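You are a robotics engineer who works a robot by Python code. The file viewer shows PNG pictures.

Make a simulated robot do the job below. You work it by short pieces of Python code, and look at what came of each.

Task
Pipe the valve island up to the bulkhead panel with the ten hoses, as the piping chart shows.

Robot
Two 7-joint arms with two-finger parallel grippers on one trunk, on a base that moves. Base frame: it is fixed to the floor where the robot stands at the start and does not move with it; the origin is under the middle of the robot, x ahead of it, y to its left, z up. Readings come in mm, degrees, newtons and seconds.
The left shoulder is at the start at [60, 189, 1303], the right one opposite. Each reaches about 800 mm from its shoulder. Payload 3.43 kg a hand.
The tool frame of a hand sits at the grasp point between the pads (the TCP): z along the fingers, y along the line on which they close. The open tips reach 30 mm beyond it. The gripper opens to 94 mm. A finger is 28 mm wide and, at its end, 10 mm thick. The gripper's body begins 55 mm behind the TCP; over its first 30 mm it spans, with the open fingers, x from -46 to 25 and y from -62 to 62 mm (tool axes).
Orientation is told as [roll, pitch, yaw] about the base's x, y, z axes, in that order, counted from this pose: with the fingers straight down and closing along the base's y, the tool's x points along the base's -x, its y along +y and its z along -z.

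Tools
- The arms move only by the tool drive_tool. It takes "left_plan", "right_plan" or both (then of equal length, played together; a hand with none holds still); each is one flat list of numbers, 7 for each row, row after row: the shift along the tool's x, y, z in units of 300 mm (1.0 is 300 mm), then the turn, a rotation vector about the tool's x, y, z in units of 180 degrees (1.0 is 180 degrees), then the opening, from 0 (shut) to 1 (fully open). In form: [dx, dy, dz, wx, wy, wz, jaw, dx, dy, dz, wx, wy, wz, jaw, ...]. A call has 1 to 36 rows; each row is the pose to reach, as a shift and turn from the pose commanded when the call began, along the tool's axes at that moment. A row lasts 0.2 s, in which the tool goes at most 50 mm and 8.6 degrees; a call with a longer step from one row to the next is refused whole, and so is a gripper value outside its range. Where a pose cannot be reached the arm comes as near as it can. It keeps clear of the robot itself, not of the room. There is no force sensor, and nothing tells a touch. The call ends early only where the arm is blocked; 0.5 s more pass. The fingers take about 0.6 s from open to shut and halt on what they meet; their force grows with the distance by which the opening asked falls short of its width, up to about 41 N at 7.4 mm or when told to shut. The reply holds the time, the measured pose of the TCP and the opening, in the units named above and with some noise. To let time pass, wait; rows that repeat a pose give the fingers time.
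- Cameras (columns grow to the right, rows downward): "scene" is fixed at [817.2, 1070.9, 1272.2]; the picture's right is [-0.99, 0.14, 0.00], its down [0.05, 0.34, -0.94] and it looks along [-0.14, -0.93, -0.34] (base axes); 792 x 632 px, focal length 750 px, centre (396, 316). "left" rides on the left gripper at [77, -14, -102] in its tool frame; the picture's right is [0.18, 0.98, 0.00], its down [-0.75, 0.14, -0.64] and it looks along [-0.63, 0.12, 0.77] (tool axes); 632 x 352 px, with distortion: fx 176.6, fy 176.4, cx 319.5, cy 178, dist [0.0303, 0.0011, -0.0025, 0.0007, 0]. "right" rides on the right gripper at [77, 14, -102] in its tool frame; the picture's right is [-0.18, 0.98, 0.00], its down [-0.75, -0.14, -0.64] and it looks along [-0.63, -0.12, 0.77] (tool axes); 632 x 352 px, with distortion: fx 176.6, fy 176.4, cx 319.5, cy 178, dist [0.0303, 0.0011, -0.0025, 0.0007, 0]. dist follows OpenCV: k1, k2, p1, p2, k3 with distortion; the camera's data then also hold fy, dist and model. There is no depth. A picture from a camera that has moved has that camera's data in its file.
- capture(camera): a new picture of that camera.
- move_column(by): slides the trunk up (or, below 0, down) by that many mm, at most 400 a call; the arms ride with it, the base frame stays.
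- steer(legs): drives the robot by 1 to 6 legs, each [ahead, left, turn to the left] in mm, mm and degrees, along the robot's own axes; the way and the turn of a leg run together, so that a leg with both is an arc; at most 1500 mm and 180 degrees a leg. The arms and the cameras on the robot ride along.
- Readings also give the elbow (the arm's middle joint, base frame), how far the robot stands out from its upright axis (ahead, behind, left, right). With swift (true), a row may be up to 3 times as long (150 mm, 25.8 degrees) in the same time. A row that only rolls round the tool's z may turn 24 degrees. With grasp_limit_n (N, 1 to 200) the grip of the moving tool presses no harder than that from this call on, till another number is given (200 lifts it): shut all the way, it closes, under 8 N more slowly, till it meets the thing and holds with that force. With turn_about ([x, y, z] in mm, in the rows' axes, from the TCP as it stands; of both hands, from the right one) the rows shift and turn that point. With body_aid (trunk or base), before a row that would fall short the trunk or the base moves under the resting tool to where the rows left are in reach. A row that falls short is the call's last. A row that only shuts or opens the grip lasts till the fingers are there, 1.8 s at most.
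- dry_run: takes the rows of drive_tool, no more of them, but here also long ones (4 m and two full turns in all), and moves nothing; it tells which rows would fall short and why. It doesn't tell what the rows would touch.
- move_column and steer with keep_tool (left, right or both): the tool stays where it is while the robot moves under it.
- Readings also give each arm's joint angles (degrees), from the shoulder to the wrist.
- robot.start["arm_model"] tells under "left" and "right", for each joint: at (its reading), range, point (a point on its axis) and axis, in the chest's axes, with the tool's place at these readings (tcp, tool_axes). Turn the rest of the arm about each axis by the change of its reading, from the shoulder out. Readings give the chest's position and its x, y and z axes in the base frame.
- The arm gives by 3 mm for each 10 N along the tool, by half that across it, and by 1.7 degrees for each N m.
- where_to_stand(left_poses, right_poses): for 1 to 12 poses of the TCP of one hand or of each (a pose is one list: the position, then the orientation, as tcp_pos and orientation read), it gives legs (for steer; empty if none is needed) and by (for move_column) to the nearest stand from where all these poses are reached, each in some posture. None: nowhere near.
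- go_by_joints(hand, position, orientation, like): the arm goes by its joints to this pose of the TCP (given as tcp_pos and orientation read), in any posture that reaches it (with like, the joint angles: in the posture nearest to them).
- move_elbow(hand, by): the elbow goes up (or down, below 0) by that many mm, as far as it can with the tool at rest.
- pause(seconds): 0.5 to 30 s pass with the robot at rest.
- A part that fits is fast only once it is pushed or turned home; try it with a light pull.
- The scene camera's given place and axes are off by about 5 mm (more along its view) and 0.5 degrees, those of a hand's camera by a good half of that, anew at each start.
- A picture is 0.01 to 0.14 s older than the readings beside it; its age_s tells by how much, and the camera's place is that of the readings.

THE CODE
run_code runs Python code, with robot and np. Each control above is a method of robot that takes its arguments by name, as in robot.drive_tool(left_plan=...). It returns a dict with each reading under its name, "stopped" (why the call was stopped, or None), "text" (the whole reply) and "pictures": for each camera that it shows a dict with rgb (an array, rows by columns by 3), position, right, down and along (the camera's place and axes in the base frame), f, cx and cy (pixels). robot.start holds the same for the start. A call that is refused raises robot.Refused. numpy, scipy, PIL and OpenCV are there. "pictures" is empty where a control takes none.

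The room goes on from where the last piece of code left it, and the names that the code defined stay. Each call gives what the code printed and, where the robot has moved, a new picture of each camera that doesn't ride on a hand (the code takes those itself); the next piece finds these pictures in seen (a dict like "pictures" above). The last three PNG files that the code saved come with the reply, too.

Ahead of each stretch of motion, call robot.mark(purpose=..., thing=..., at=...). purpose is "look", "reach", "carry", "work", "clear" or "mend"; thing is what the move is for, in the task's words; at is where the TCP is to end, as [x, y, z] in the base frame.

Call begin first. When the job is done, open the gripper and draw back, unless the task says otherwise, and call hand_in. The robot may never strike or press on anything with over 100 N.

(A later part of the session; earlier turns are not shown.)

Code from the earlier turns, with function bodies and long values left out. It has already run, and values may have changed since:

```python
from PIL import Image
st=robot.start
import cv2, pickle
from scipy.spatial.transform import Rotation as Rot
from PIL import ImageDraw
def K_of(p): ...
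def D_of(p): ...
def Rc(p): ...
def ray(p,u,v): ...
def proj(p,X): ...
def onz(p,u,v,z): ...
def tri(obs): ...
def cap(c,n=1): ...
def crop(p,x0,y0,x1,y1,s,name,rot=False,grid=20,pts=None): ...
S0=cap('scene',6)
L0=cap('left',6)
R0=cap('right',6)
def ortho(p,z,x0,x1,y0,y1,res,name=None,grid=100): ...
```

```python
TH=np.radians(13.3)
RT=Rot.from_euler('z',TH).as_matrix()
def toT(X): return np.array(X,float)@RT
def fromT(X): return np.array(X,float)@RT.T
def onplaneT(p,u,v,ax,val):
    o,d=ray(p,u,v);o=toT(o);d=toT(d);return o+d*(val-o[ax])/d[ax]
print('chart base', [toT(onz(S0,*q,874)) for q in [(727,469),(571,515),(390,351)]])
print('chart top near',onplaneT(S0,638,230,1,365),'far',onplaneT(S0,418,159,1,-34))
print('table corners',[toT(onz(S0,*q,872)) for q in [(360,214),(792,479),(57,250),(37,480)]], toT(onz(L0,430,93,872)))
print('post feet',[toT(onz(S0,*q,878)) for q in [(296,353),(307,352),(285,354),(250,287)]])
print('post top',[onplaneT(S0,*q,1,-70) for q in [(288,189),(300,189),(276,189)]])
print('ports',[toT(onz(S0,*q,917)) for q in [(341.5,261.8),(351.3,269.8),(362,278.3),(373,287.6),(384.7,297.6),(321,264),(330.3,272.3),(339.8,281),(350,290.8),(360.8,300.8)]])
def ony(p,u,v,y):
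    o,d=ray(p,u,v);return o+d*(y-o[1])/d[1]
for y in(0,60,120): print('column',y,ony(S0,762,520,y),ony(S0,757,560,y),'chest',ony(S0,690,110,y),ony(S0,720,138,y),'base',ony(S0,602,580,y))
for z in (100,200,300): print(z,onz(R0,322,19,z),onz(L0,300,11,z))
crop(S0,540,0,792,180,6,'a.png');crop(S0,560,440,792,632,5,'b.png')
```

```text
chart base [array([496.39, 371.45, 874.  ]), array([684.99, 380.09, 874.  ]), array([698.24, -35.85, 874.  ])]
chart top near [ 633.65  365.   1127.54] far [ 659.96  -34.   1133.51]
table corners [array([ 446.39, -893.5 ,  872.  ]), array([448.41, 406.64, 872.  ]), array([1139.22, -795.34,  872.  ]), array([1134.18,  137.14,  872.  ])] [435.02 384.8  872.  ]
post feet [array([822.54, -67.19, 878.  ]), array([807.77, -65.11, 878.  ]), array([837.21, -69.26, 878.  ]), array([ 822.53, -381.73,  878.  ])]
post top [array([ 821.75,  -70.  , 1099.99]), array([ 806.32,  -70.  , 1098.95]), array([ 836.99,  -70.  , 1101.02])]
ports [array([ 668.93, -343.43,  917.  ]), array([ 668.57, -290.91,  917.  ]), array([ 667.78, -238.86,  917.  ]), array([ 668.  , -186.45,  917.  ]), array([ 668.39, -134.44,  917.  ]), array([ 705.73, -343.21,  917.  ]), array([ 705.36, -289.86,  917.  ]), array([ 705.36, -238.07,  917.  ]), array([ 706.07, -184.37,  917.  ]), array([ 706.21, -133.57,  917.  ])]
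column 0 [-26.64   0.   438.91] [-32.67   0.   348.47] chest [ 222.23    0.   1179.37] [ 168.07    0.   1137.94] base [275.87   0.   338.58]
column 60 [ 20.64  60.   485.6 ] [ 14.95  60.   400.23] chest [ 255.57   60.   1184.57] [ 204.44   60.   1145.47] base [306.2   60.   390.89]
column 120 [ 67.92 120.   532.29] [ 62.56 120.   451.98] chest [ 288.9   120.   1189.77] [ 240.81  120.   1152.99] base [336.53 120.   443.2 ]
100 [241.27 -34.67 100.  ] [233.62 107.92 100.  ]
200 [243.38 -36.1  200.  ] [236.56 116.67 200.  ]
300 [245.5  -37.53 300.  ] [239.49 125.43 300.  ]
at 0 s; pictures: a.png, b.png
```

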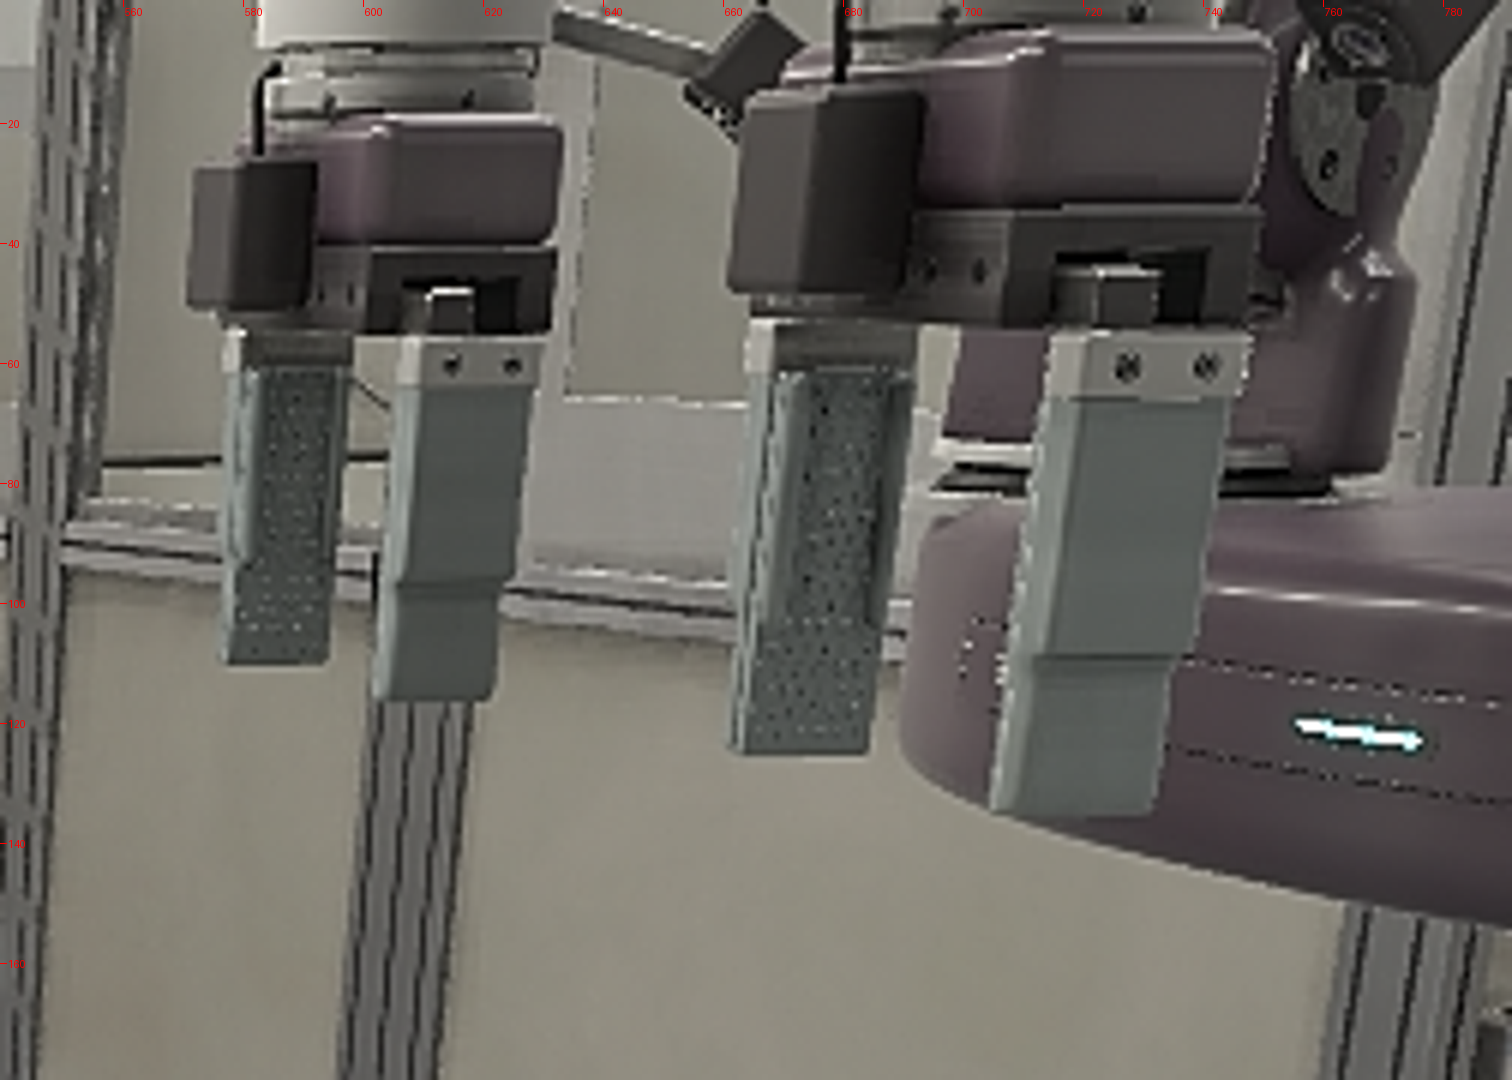

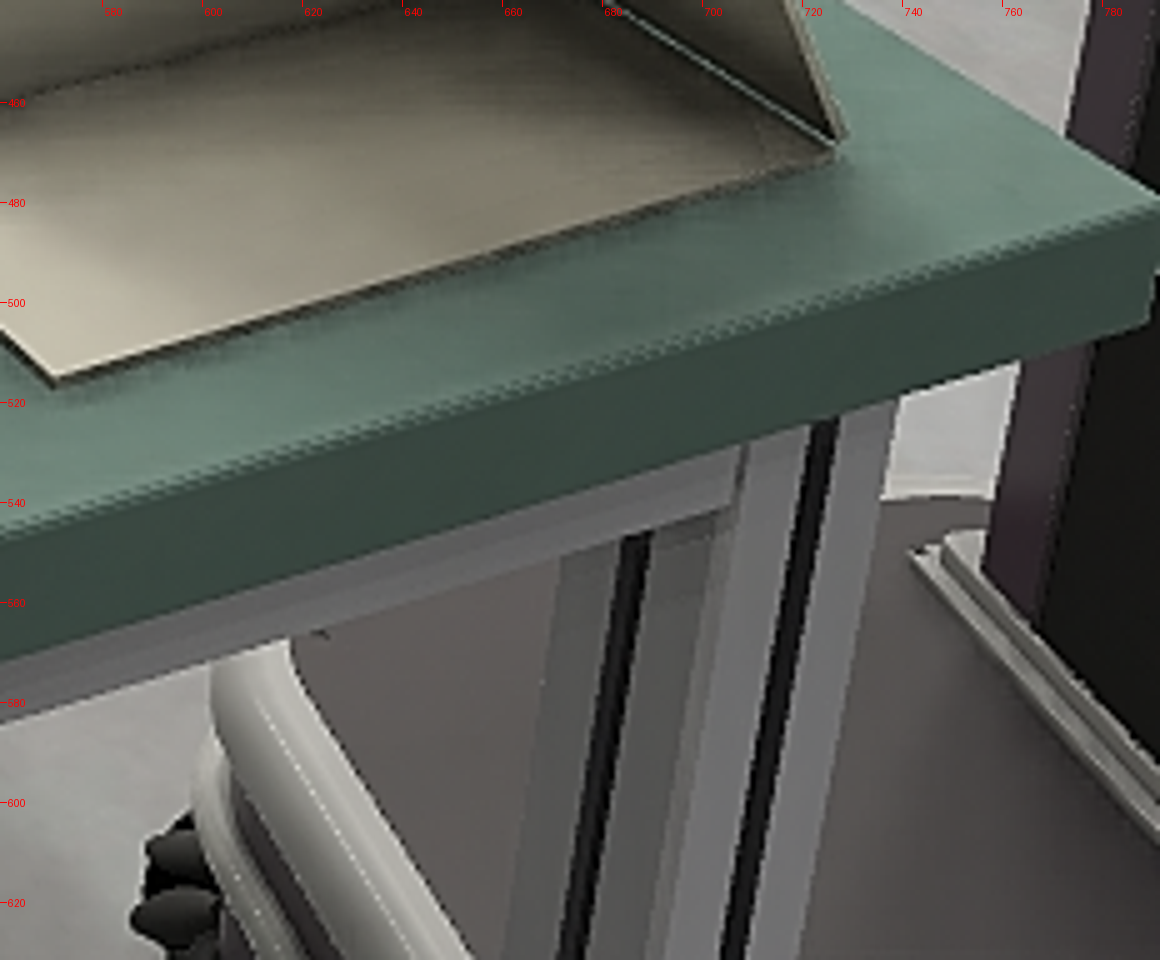

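```python
from scipy.optimize import least_squares
AM=st['arm_model']
R_DOWN=np.diag([-1.,1,-1])
def ori2R(o): return Rot.from_euler('xyz',o,degrees=True).as_matrix()@R_DOWN
def R2ori(R): return Rot.from_matrix(R@R_DOWN).as_euler('xyz',degrees=True)
def rod(a,t):
    K=np.array([[0,-a[2],a[1]],[a[2],0,-a[0]],[-a[1],a[0],0]]);return np.eye(3)+np.sin(t)*K+(1-np.cos(t))*K@K
MOD={}
for h in AM:
    m=AM[h];ax=np.array(m['axis']);ax/=np.linalg.norm(ax,axis=1)[:,None]
    MOD[h]=dict(q0=np.array(m['at']),ax=ax,pt=np.array(m['point']),tcp=np.array(m['tcp']),R=np.array(m['tool_axes']).T,lo=np.array(m['range'])[:,0],hi=np.array(m['range'])[:,1])
def fk(h,q):
    m=MOD[h];R=np.eye(3);t=np.zeros(3);P=[];A=[]
    for i in range(7):
        P.append(R@m['pt'][i]+t);A.append(R@m['ax'][i])
        Ri=rod(m['ax'][i],np.radians(q[i]-m['q0'][i]));ti=m['pt'][i]-Ri@m['pt'][i]
        t=R@ti+t;R=R@Ri
    return R@m['tcp']+t,R@m['R'],np.array(P),np.array(A)
def ik(h,p,R,q,it=80,marg=3):
    m=MOD[h];q=np.array(q,float);lo=m['lo']+marg;hi=m['hi']-marg
    for k in range(it):
        x,Rq,P,A=fk(h,q);e=np.r_[p-x,200*Rot.from_matrix(R@Rq.T).as_rotvec()]
        if np.linalg.norm(e)<.3: break
        J=np.r_[np.cross(A,x-P).T,200*A.T]
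        n=np.linalg.norm(e); ee=e*min(1,120/n)
        w=np.ones(7)
        for _ in range(3):
            Jw=J*w;dq=np.degrees(Jw.T@np.linalg.solve(Jw@Jw.T+100*np.eye(6),ee))
            bad=((q<=lo+1e-6)&(dq<0))|((q>=hi-1e-6)&(dq>0))
            if not bad.any():break
            w[bad]=0
        q=np.clip(q+dq,lo,hi)
    return q,np.linalg.norm(e)
def Rz(a): return Rot.from_euler('z',a,degrees=True).as_matrix()
def Rplug(dirv,side,a,mode):
    """tool axes for a plug pointing along dirv; side = unit vector from the plug axis toward the hand; a = angle fingers/plug"""
    d=np.array(dirv,float);s=np.array(side,float);a=np.radians(a)
    z=d*np.cos(a)-s*np.sin(a); x=(d*np.sin(a)+s*np.cos(a))*(1 if mode=='P' else -1)
    return np.array([x,np.cross(z,x),z]).T
def hd(phi): return np.array([np.cos(np.radians(phi)),np.sin(np.radians(phi)),0])
UP=np.array([0,0,1.])
def allik(h,pT,RTt,stand,n=10,seed=0):
    # stand = (u,v,heading in T, chest z)
    Rb=Rz(stand[2]);p=Rb.T@(pT-np.array([stand[0],stand[1],stand[3]]));R=Rb.T@RTt
    rng=np.random.default_rng(seed);out=[];m=MOD[h]
    for k in range(n):
        q0=m['q0'].copy()
        if k: q0[4]=rng.uniform(-160,160);q0[6]=rng.uniform(-170,170);q0[5]=rng.uniform(-100,50);q0[0]=rng.uniform(-60,60)
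        q,e=ik(h,p,R,q0)
        if e<1 and not any(np.abs(q-o)[4:].max()<50 for o in out): out.append(q)
    return out
stand=(150,-238,0,1303)
for h in['left','right']:
  for nm,pos,d,s in [('valve',[706,-238,935],-UP,hd(180)),('panel',[790,-238,1020],hd(0),UP)]:
    for mode,a in [('P',45),('P',60),('M',60),('M',45)]:
        R=Rplug(d,s,a,mode);p=np.array(pos)-22*R[:,2]
        print(h,nm,mode,a,[np.round(q).astype(int).tolist() for q in allik(h,p,R,stand)])
```

```text
left valve P 45 [[-29, 54, 40, 71, 39, -33, -13], [-29, 46, 60, 53, -133, 28, 159]]
left valve P 60 [[-32, 62, 40, 72, 34, -54, -4], [-32, 48, 76, 35, -138, 44, 165]]
left valve M 60 [[-32, 58, 49, 63, -144, 52, -6], [-32, 47, 81, 29, 43, -42, 163]]
left valve M 45 [[-29, 54, 41, 71, -141, 33, -13], [-29, 42, 73, 39, 55, -25, 150]]
left panel P 45 [[-24, 55, 22, 72, -124, 20, -37], [-24, 47, 42, 55, 69, -18, 130]]
left panel P 60 [[-22, 68, -4, 77, -43, 16, -118], [-22, 74, -17, 83, 136, -16, 62]]
left panel M 60 [[-22, 58, 18, 62, -38, 18, 56], [-22, 73, -14, 82, 136, -16, -118]]
left panel M 45 [[-24, 61, 9, 81, 52, -21, -32], [-24, 50, 35, 61, -117, 19, 135], [-24, 40, 69, 25, 103, -17, -86], [-24, 40, 78, 10, -61, 19, 78]]
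right valve P 45 [[-29, 61, 26, 81, 37, -35, -10], [-29, 47, 57, 56, -134, 29, 160]]
right valve P 60 [[-32, 47, 82, 28, -136, 42, 162], [-32, 67, 29, 80, 34, -56, -3]]
right valve M 60 [[-32, 48, 80, 30, 43, -42, 163], [-32, 48, 80, 30, -137, 42, -17]]
right valve M 45 [[-29, 40, 87, 19, 71, -21, 132], [-29, 44, 68, 45, -129, 26, -27]]
right panel P 45 [[-24, 41, 79, 7, 122, -20, 74], [-24, 47, 41, 56, 68, -18, 131], [-24, 51, 33, 63, -118, 19, -43]]
right panel P 60 [[-22, 73, -15, 82, 136, -16, 62], [-22, 61, 11, 67, -40, 17, -122]]
right panel M 60 [[-22, 59, 15, 64, -39, 17, 57], [-22, 72, -13, 81, 136, -16, -118]]
right panel M 45 [[-24, 40, 77, 11, -61, 19, 78], [-24, 59, 13, 78, 53, -21, -34], [-24, 51, 33, 63, -118, 19, 137], [-24, 40, 73, 18, 111, -18, -94]]
at 0 s; pictures: none, as the robot has not moved
```

```python
import time,datetime
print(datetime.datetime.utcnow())
from scipy.spatial.transform import Slerp
def read(n=6,c='left'):
    rs=[robot.capture(camera=c) for i in range(n)]
    return rs
rs=read(8)
for k in['left_tcp_pos','left_orientation','right_tcp_pos','right_orientation','robot x, y, heading','chest position','left_width','left_joint angles']:
    a=np.array([r[k] for r in rs],float);print(k,a.mean(0),a.std(0))
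a=np.array([r['pictures']['left']['position'] for r in rs]);print(a.mean(0),a.std(0))
a=np.array([r['pictures']['left']['along'] for r in rs]);print(a.mean(0),a.std(0)*57)
print(rs[-1]['text'])
print(robot.dry_run(left_plan=[0,0,0,0,-0.1,0,1])['text'])
```

```text
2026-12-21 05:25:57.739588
Traceback (most recent call last):
  File "code7", line 10, in <module>
    a=np.array([r[k] for r in rs],float);print(k,a.mean(0),a.std(0))
                ~^^^
KeyError: 'left_tcp_pos'
at 0 s; pictures: none, as the robot has not moved
```

```python
print(rs[-1].keys(), rs[-1]['text'])
a=np.array([r['pictures']['left']['position'] for r in rs]);print(a.mean(0),a.std(0))
a=np.array([r['pictures']['left']['along'] for r in rs]);print(a.mean(0),a.std(0)*57)
print(a)
r=robot.dry_run(left_plan=[0,0,0,0,-0.1,0,1]);print(r)
print([m for m in dir(robot) if not m.startswith('_')])
```

```text
dict_keys(['stopped', 'text', 'taken', 'pictures']) taken
[ 268.9  213.1 1300.9] [0. 0. 0.]
[ 0.63  0.12 -0.77] [0. 0. 0.]
[[ 0.63  0.12 -0.77]
 [ 0.63  0.12 -0.77]
 [ 0.63  0.12 -0.77]
 [ 0.63  0.12 -0.77]
 [ 0.63  0.12 -0.77]
 [ 0.63  0.12 -0.77]
 [ 0.63  0.12 -0.77]
 [ 0.63  0.12 -0.77]]
{'stopped': None, 'text': 'every row is in reach', 'every row is in reach': '', 'pictures': {}}
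['Refused', 'start']
at 0 s; pictures: scene
```

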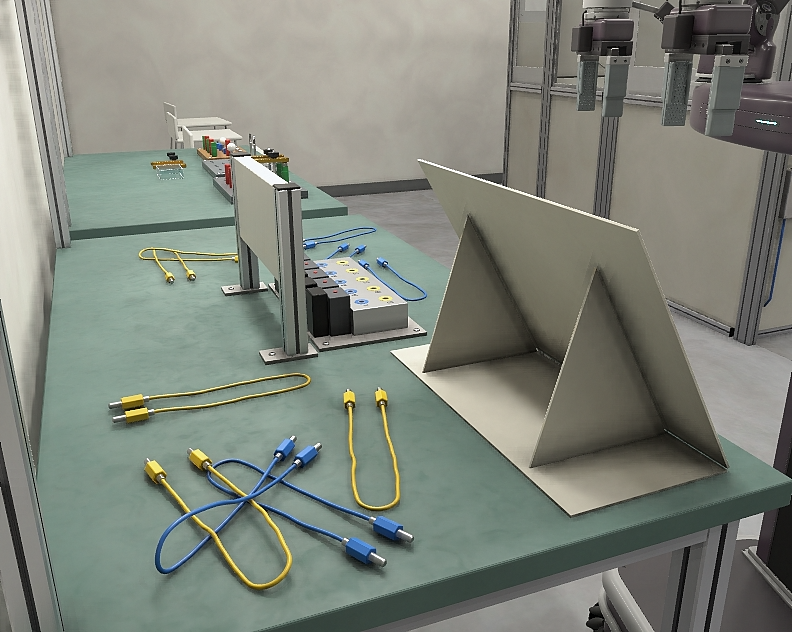

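```python
LOG=[];LAST={'r':st};JAW={'left':1.0,'right':1.0}
MOUNT={}
def upd_mount():
    for h in['left','right']:
        Rs=[];ts=[]
        for hh,tp,to,cp,cR in LOG:
            if hh==h:
                R=ori2R(to);Rs.append(R.T@cR);ts.append(R.T@(cp-tp))
        MOUNT[h]=(np.mean(ts,0),Rot.from_matrix(np.array(Rs)).mean().as_matrix(),len(ts),np.std(ts,0))
for h,p in(('left',L0),('right',R0)): LOG.append((h,np.array(st[h+'_tcp_pos']),st[h+'_orientation'],p['position'],Rc(p)))
upd_mount();print(MOUNT)
def poseof(p,h):
    t,Rm=MOUNT[h][:2];R=Rc(p)@Rm.T;return toT(p['position']-R@t),RT.T@R
def tool(h): return poseof(cap(h),h)
def note(r):
    LAST['r']=r
    for h in['left','right']:
        p=cap(h);LOG.append((h,np.array(r[h+'_tcp_pos']),r[h+'_orientation'],p['position'],Rc(p)))
    return r
def stand_now():
    r=LAST['r'];x,y,a=r['robot x, y, heading'];t=toT([x,y,0]);return (t[0],t[1],a-13.3,r['chest position'][2])
def show(r=None):
    r=r or LAST['r']
    print('t',r['clock'],'stopped',r['stopped'],'stand',np.round(stand_now(),1))
    for h in['left','right']:
        p,R=tool(h);print(' ',h,p,'z',R[:,2],'x',R[:,0],'w',r[h+'_width'],'q',np.round(r[h+'_joint angles']).astype(int))
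def ang(Ra,Rb): return np.degrees(np.linalg.norm(Rot.from_matrix(Ra.T@Rb).as_rotvec()))
def plan(start,j0,wps,v=45,w=7.8,smooth=2.0,n=None):
    """wps: (pos,R,jaw[,v]) in the bench frame -> list of row poses"""
    P=[np.array(start[0],float)];Rs=[start[1]];J=[j0];T=[0]
    for q in wps:
        p=np.array(q[0],float) if q[0] is not None else P[-1];R=q[1] if q[1] is not None else Rs[-1]
        j=q[2] if len(q)>2 and q[2] is not None else J[-1]
        vv=q[3] if len(q)>3 else v
        T.append(T[-1]+max(np.linalg.norm(p-P[-1])/vv,ang(Rs[-1],R)/w,abs(j-J[-1])*2,1e-3));P.append(p);Rs.append(R);J.append(j)
    T=np.array(T);P=np.array(P);dt=.02;m=max(1,int(smooth/dt))
    ts=np.clip(np.arange(-m,int(T[-1]/dt)+m+2)*dt,0,T[-1])
    Q=Slerp(T,Rot.from_matrix(np.array(Rs)))(ts).as_quat()
    for i in range(1,len(Q)):
        if Q[i]@Q[i-1]<0:Q[i]*=-1
    A=np.c_[np.stack([np.interp(ts,T,P[:,k]) for k in range(3)],1),Q,np.interp(ts,T,J)]
    A=np.stack([np.convolve(A[:,k],np.ones(m)/m,'valid') for k in range(8)],1)
    N=int(np.ceil((len(A)-1)*dt-.1));N=max(N,1)
    if n: N=max(N,n)
    out=[]
    for i in range(1,N+1):
        a=A[int(round(i/N*(len(A)-1)))];out.append((a[:3],Rot.from_quat(a[3:7]).as_matrix(),float(np.clip(a[7],0,1))))
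    return out
def rows(start,ps):
    o=[]
    for p,R,j in ps:
        o+=list(start[1].T@(p-start[0])/300)+list(Rot.from_matrix(start[1].T@R).as_rotvec()/np.pi)+[j]
    return [float(x) for x in o]
GOAL={}
def move(left=None,right=None,dry=False,start=None,sync=True,quiet=False,kw={},**k):
    W={h:w for h,w in(('left',left),('right',right)) if w}
    S={h:(start[h] if start and h in start else tool(h)) for h in W}
    PL={h:plan(S[h],JAW[h],W[h],**k) for h in W};N=max(len(x) for x in PL.values())
    for h in W:
        PL[h]=plan(S[h],JAW[h],W[h],**{**k,'n':N}) if sync else PL[h]+[PL[h][-1]]*(N-len(PL[h]))
    if dry:
        idx=list(range(N)) if N<=36 else [int(round(x)) for x in np.linspace(0,N-1,36)]
        r=robot.dry_run(**{h+'_plan':rows(S[h],[PL[h][i] for i in idx]) for h in W});print(N,'rows:',r['text']);return PL
    i=0;parts=int(np.ceil(N/36));per=int(np.ceil(N/parts))
    while i<N:
        r=robot.drive_tool(**{h+'_plan':rows(S[h],PL[h][i:i+per]) for h in W},**kw)
        for h in W: S[h]=PL[h][min(i+per,N)-1][:2];JAW[h]=PL[h][min(i+per,N)-1][2];GOAL[h]=S[h]
        i+=per
        if r['stopped']:break
    note(r)
    if r['stopped']: print('STOPPED',r['stopped'],r['text'][:600])
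    for h in W:
        p,R=tool(h)
        if not quiet: print(h,'rows',N,'err',p-PL[h][-1][0],'ang',round(ang(R,PL[h][-1][1]),2),'w',r[h+'_width'],'q',np.round(r[h+'_joint angles']).astype(int))
    return r
def mark(purpose,thing,at): robot.mark(purpose=purpose,thing=thing,at=[float(x) for x in fromT(at)])
def Ry(a): return Rot.from_euler('y',a,degrees=True).as_matrix()
def Rx(a): return Rot.from_euler('x',a,degrees=True).as_matrix()
pl,Rl=tool('left');pr,Rr=tool('right')
RL=Rz(0)@Ry(-24)@R_DOWN; RR=Rz(-13.3)@Ry(-40)@R_DOWN
PLt=pl-205*Rl[:,2]+205*RL[:,2];PRt=pr-205*Rr[:,2]+205*RR[:,2]
print(PLt,PRt)
mark('look','piping chart and bulkhead panel',PLt)
r=move(left=[(PLt,RL,1)],right=[(PRt,RR,1)])
print(r['text'],r['pictures'].keys())
L1=cap('left',4);R1=cap('right',4)
crop(L1,100,0,632,300,3,'a.png',rot=True);crop(R1,100,0,632,300,3,'b.png',rot=True)
```

```text
{'left': (array([  78.08,  -13.6 , -102.46]), array([[ 0.18, -0.75, -0.63],
       [ 0.98,  0.14,  0.12],
       [ 0.  , -0.64,  0.77]]), 1, array([0., 0., 0.])), 'right': (array([  77.88,   12.9 , -101.16]), array([[-0.19, -0.75, -0.63],
       [ 0.98, -0.14, -0.12],
       [-0.  , -0.64,  0.77]]), 1, array([0., 0., 0.]))}
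[ 473.38  140.76 1216.02] [ 448.69 -172.45 1238.76]
left rows 8 err [-0.96 -1.65  0.88] ang 0.34 w 94.2 q [  7   2  19 121 -10  14  16]
right rows 8 err [-1.18  1.31  2.38] ang 0.02 w 94.0 q [-23  -8  43 102 -69  16  87]
clock: 2.8
left_tcp_pos: [427.1, 245.0, 1217.7]
left_orientation: [-0.1, -24.0, 13.5]
left_width: 94.2
left_joint angles: [7.2, 1.9, 18.9, 121.4, -10.4, 14.1, 15.7]
left_elbow: [149.4, 201.4, 1595.8]
right_tcp_pos: [475.8, -65.4, 1239.8]
right_orientation: [0.0, -40.1, 0.0]
right_width: 94.0
right_joint angles: [-23.4, -8.1, 43.0, 101.7, -69.2, 15.8, 86.8]
right_elbow: [150.1, -151.6, 1572.2]
left joints allow a turn about the tool's z of: [190.0, -160.0]
right joints allow a turn about the tool's z of: [100.0, -290.0]
trunk travel left (down, up): [-875.0, 115.0]
robot x, y, heading: [-0.7, -0.4, -0.2]
stands out: [506.0, 230.0, 308.0, 275.0]
chest position: [0.6, -0.5, 1303.0]
chest axes: [[1.0, 0.0, -0.0009], [0.0, 1.0, -0.0003], [0.0009, 0.0003, 1.0]] dict_keys([])
at 3 s; pictures: scene, a.png, b.png
```

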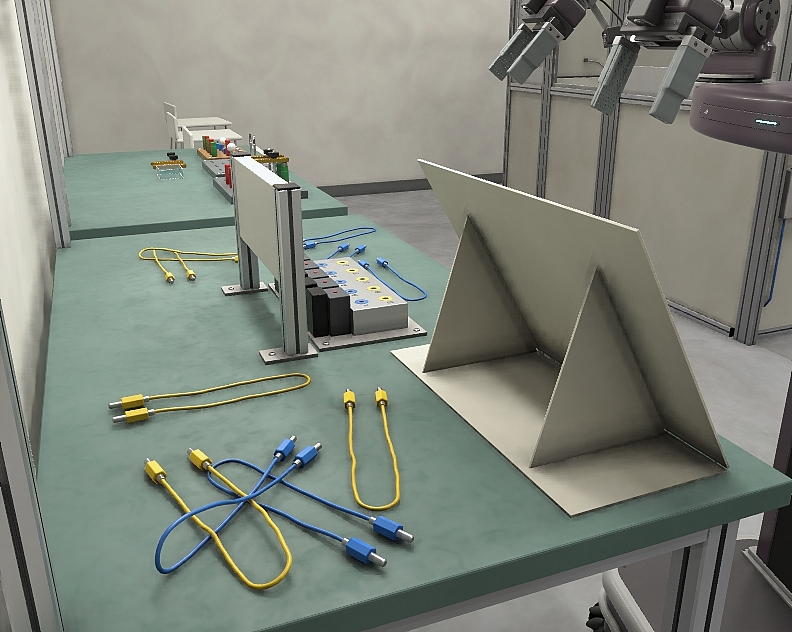

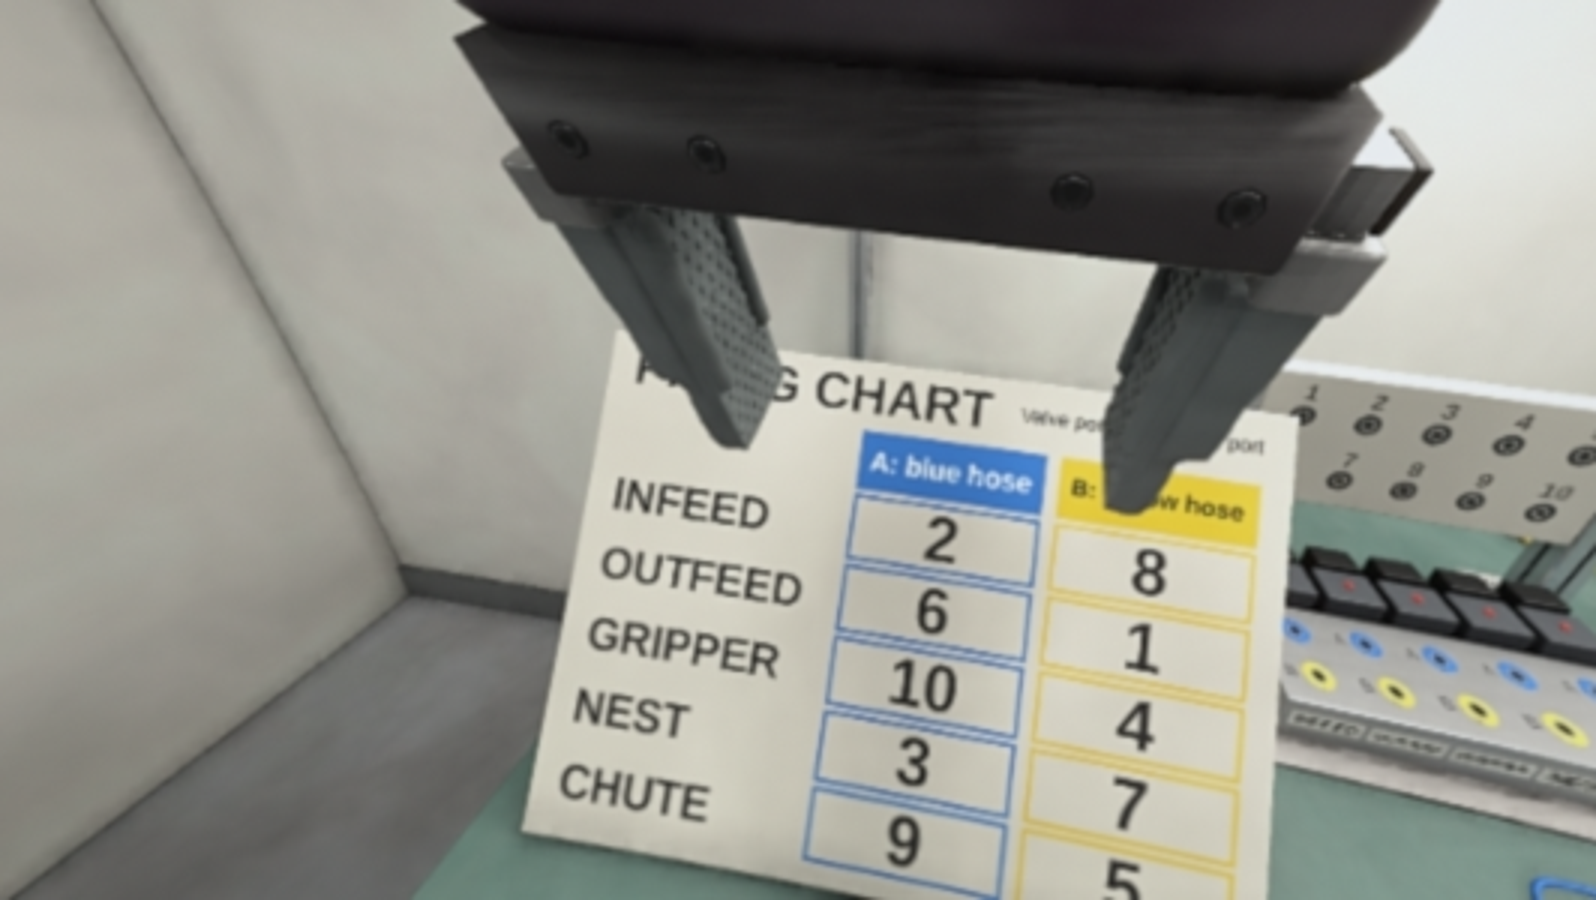

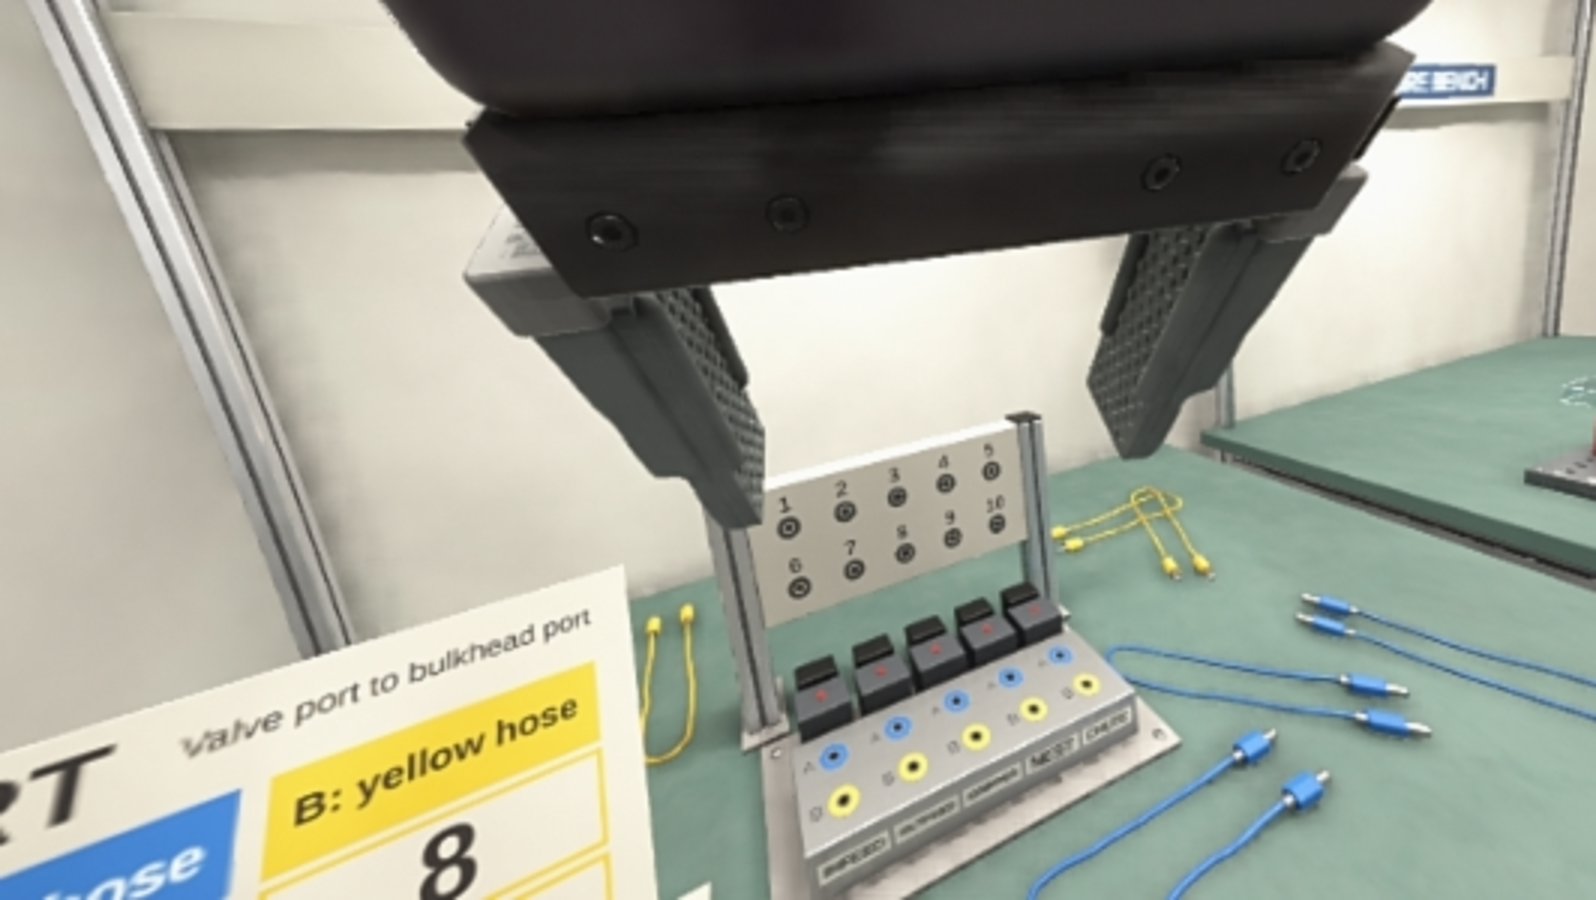

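```python
for hh,tp,to,cp,cR in LOG:
    R=ori2R(to);print(hh,R.T@(cp-tp),Rot.from_matrix(R.T@cR).as_euler('xyz',degrees=True))
for i in range(3):
    p=cap('right');print(p['position'],p['along'].tolist(),p['age_s']);time.sleep(.3)
S1=cap('scene',4)
crop(R1,240,10,400,190,7,'a.png');crop(L1,40,30,230,200,7,'b.png')
```

```text
left [  78.08  -13.6  -102.46] [-40.02  -0.09  79.43]
right [  77.88   12.9  -101.16] [-39.93   0.03 100.72]
left [  77.69  -15.05 -101.77] [-39.88   0.21  79.5 ]
right [  77.52   14.7  -102.93] [-39.83  -0.   100.71]
[ 350.2  -50.7 1268.6] [0.976, -0.119, -0.1821] 0.096
[ 350.2  -50.7 1268.6] [0.976, -0.119, -0.1821] 0.096
[ 350.2  -50.7 1268.6] [0.976, -0.119, -0.1821] 0.096
at 3 s; pictures: a.png, b.png
```

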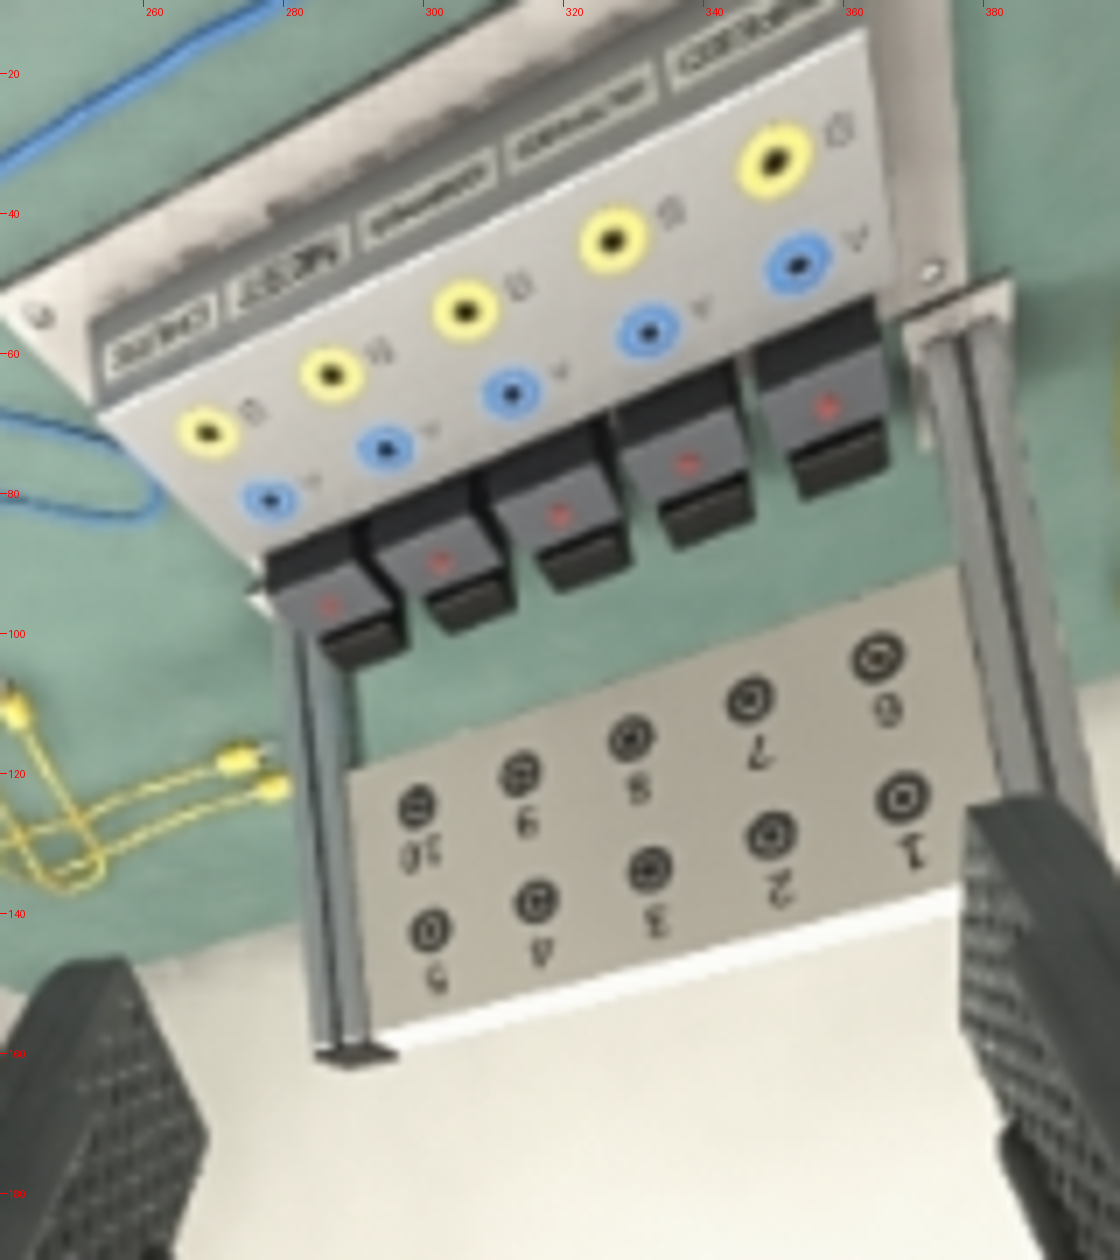

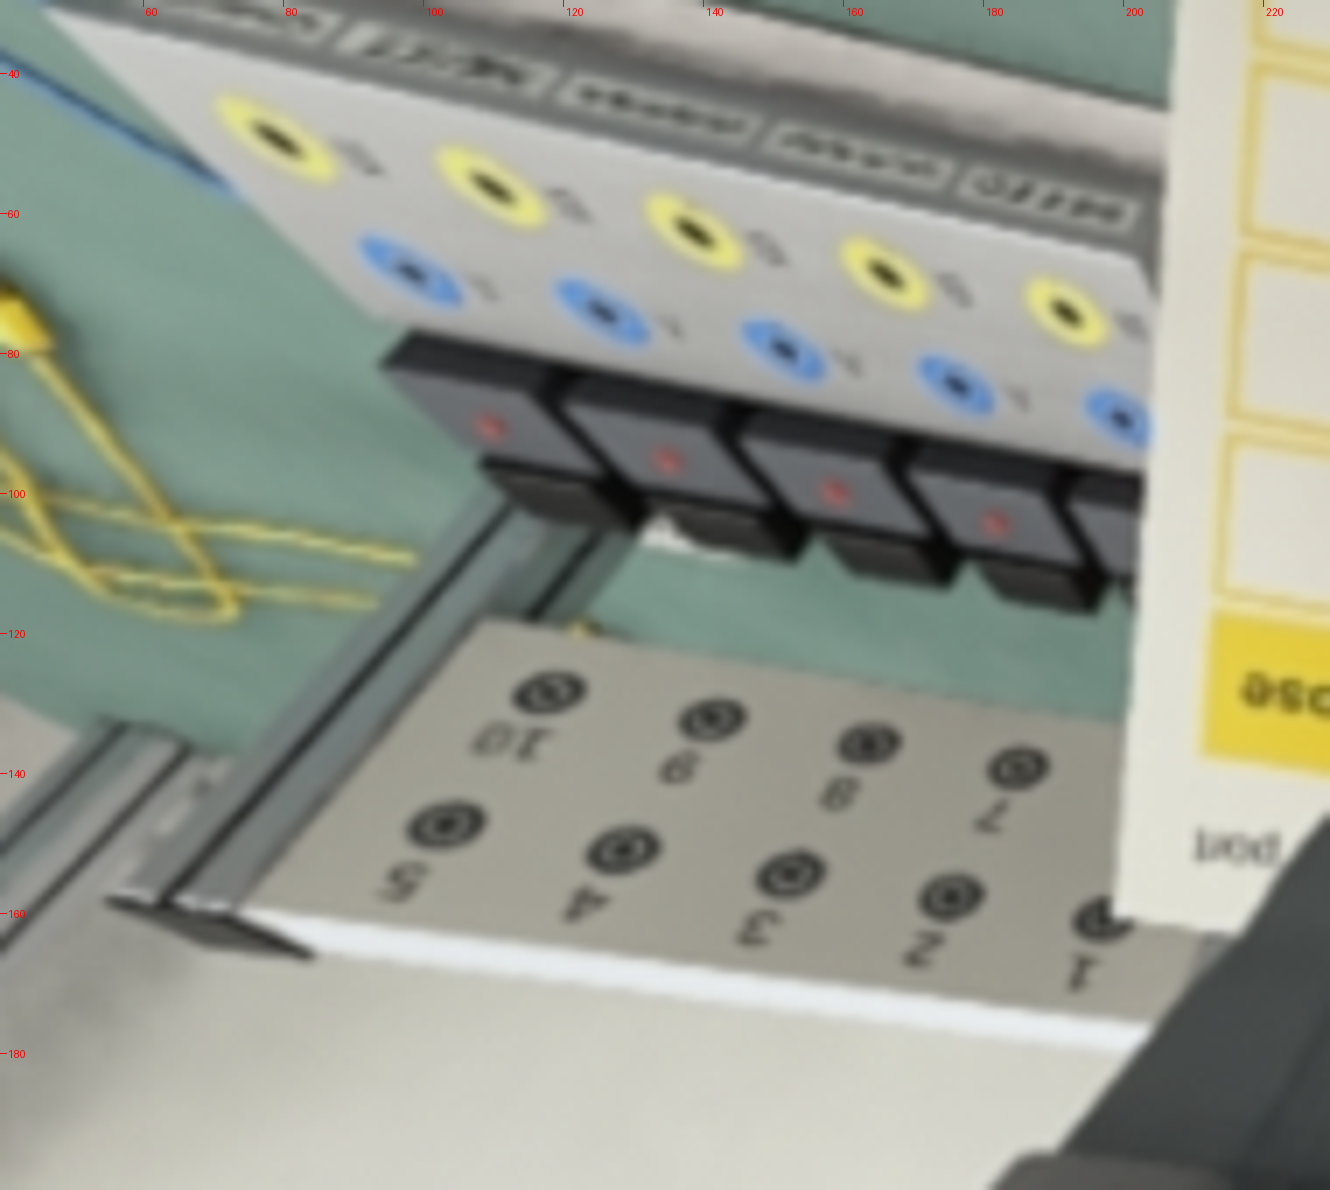

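```python
def c2(x0,y0,s): return lambda X,Y:(x0+X/s-.5,y0+Y/s-.5)
a=c2(240,10,7);b=c2(40,30,7)
obsR={'B1':(775,161),'B2':(613,241),'B3':(466,312),'B4':(332,375),'B5':(208,433),'A1':(798,265),'A2':(649,333),'A3':(512,394),'A4':(386,449),'A5':(270,500),
 'P6':(878,658),'P7':(750,699),'P8':(631,738),'P9':(520,774),'P10':(417,807),'P1':(902,797),'P2':(771,835),'P3':(650,869),'P4':(537,901),'P5':(431,931)}
obsL={'B1':(1066,312),'B2':(885,273),'B3':(695,232),'B4':(492,187),'B5':(278,139),'A1':(1123,418),'A2':(957,384),'A3':(785,349),'A4':(603,312),'A5':(411,272),
 'P7':(1017,768),'P8':(869,744),'P9':(712,719),'P10':(549,692),'P2':(951,897),'P3':(790,874),'P4':(623,850),'P5':(446,825)}
obsS=dict(zip(['B5','B4','B3','B2','B1','A5','A4','A3','A2','A1'],[(341.5,261.8),(351.3,269.8),(362,278.3),(373,287.6),(384.7,297.6),(321,264),(330.3,272.3),(339.8,281),(350,290.8),(360.8,300.8)]))
for k in obsR:
    o=[(R1,*a(*obsR[k]))]
    if k in obsL:o.append((L1,*b(*obsL[k])))
    if len(o)>1:
        X,e=tri(o);print(k,toT(X),e, toT(tri(o+[(S0,*obsS[k])])[0]) if k in obsS else '')
```

```text
B1 [ 676.34 -146.66  899.91] [2.5, 2.5] [ 665.97 -142.76  912.02]
B2 [ 677.81 -200.34  898.87] [2.4, 2.4] [ 666.11 -194.2   912.36]
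B3 [ 679.6  -254.46  897.53] [2.5, 2.5] [ 666.42 -245.58  912.69]
B4 [ 680.45 -308.34  897.01] [2.7, 2.7] [ 667.11 -297.33  912.6 ]
B5 [ 682.57 -363.55  895.23] [2.9, 2.9] [ 667.71 -349.01  912.66]
A1 [ 716.96 -146.73  898.16] [2.4, 2.4] [ 704.04 -142.34  911.69]
A2 [ 717.49 -200.27  898.03] [2.3, 2.3] [ 704.03 -193.88  911.88]
A3 [ 719.29 -254.51  896.65] [2.5, 2.5] [ 704.08 -245.28  912.42]
A4 [ 720.59 -308.84  895.83] [2.8, 2.8] [ 704.31 -296.73  912.65]
A5 [ 721.93 -363.24  895.12] [3.0, 3.0] [ 704.98 -348.32  912.88]
P7 [ 823.74 -199.86  983.64] [2.4, 2.4] 
P8 [ 826.83 -254.45  981.98] [2.3, 2.3] 
P9 [ 828.65 -309.25  981.21] [2.3, 2.3] 
P10 [ 830.38 -363.9   980.27] [2.2, 2.2] 
P2 [ 824.87 -200.19 1044.91] [2.0, 2.0] 
P3 [ 825.76 -253.92 1044.62] [2.1, 2.1] 
P4 [ 828.06 -308.49 1043.76] [2.0, 2.0] 
P5 [ 830.23 -363.63 1043.11] [2.0, 2.0]
at 3 s; pictures: none, as the robot has not moved
```

```python
def goto(u,v,head=0,**kw):
    s=stand_now();th=np.radians(head-s[2]);d=(Rz(-s[2])@np.array([u-s[0],v-s[1],0]))[:2]
    if abs(th)>1e-4:
        V=np.array([[np.sin(th),-(1-np.cos(th))],[1-np.cos(th),np.sin(th)]])/th;d=np.linalg.solve(V,d)
    r=robot.steer(legs=[[float(d[0]),float(d[1]),float(np.degrees(th))]],**kw);note(r);GOAL.clear();show(r);return r
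upd_mount()
for h in['left','right']:
    R=Rplug(hd(-90),UP,45,'P')
    for stand in[(170,-238,0,1303),(170,-238,0,1250)]:
        print(h,[np.round(q).astype(int).tolist() for q in allik(h,np.array([580,-436,881])-22*R[:,2],R,stand)])
VIEWS=[('scene',S0),('left',L0),('right',R0),('left',L1),('right',R1)]
mark('reach','blue hose in front of the valve island',[597,7,1217])
r=goto(170,-238,0)
L2=cap('left',4);R2=cap('right',4);VIEWS+=[('left',L2),('right',R2)]
crop(L2,0,0,632,300,2.5,'a.png',rot=True);crop(R2,0,0,632,300,2.5,'b.png',rot=True)
```

```text
left [[-33, 73, 28, 62, 104, 38, 25], [-33, 70, 35, 56, -78, -37, -152]]
left [[-33, 63, 28, 71, 103, 38, 26], [-33, 62, 30, 69, -77, -38, -153]]
right [[-23, 73, 22, 77, -59, 49, -11], [-23, 58, 60, 43, 128, -55, 158]]
right [[-23, 63, 22, 85, -59, 50, -12], [-23, 49, 53, 60, 127, -54, 160]]
t 5.3 stopped None stand [ 177.3 -237.7    0.6 1303.3]
  left [ 600.49   11.86 1216.89] z [ 0.39  0.1  -0.91] x [-0.89 -0.22 -0.41] w 94.2 q [  7   2  19 121 -10  14  16]
  right [ 651.89 -297.64 1240.14] z [ 0.64  0.01 -0.77] x [-0.77 -0.01 -0.64] w 94.0 q [-23  -8  43 102 -69  16  87]
at 5 s; pictures: scene, a.png, b.png
```

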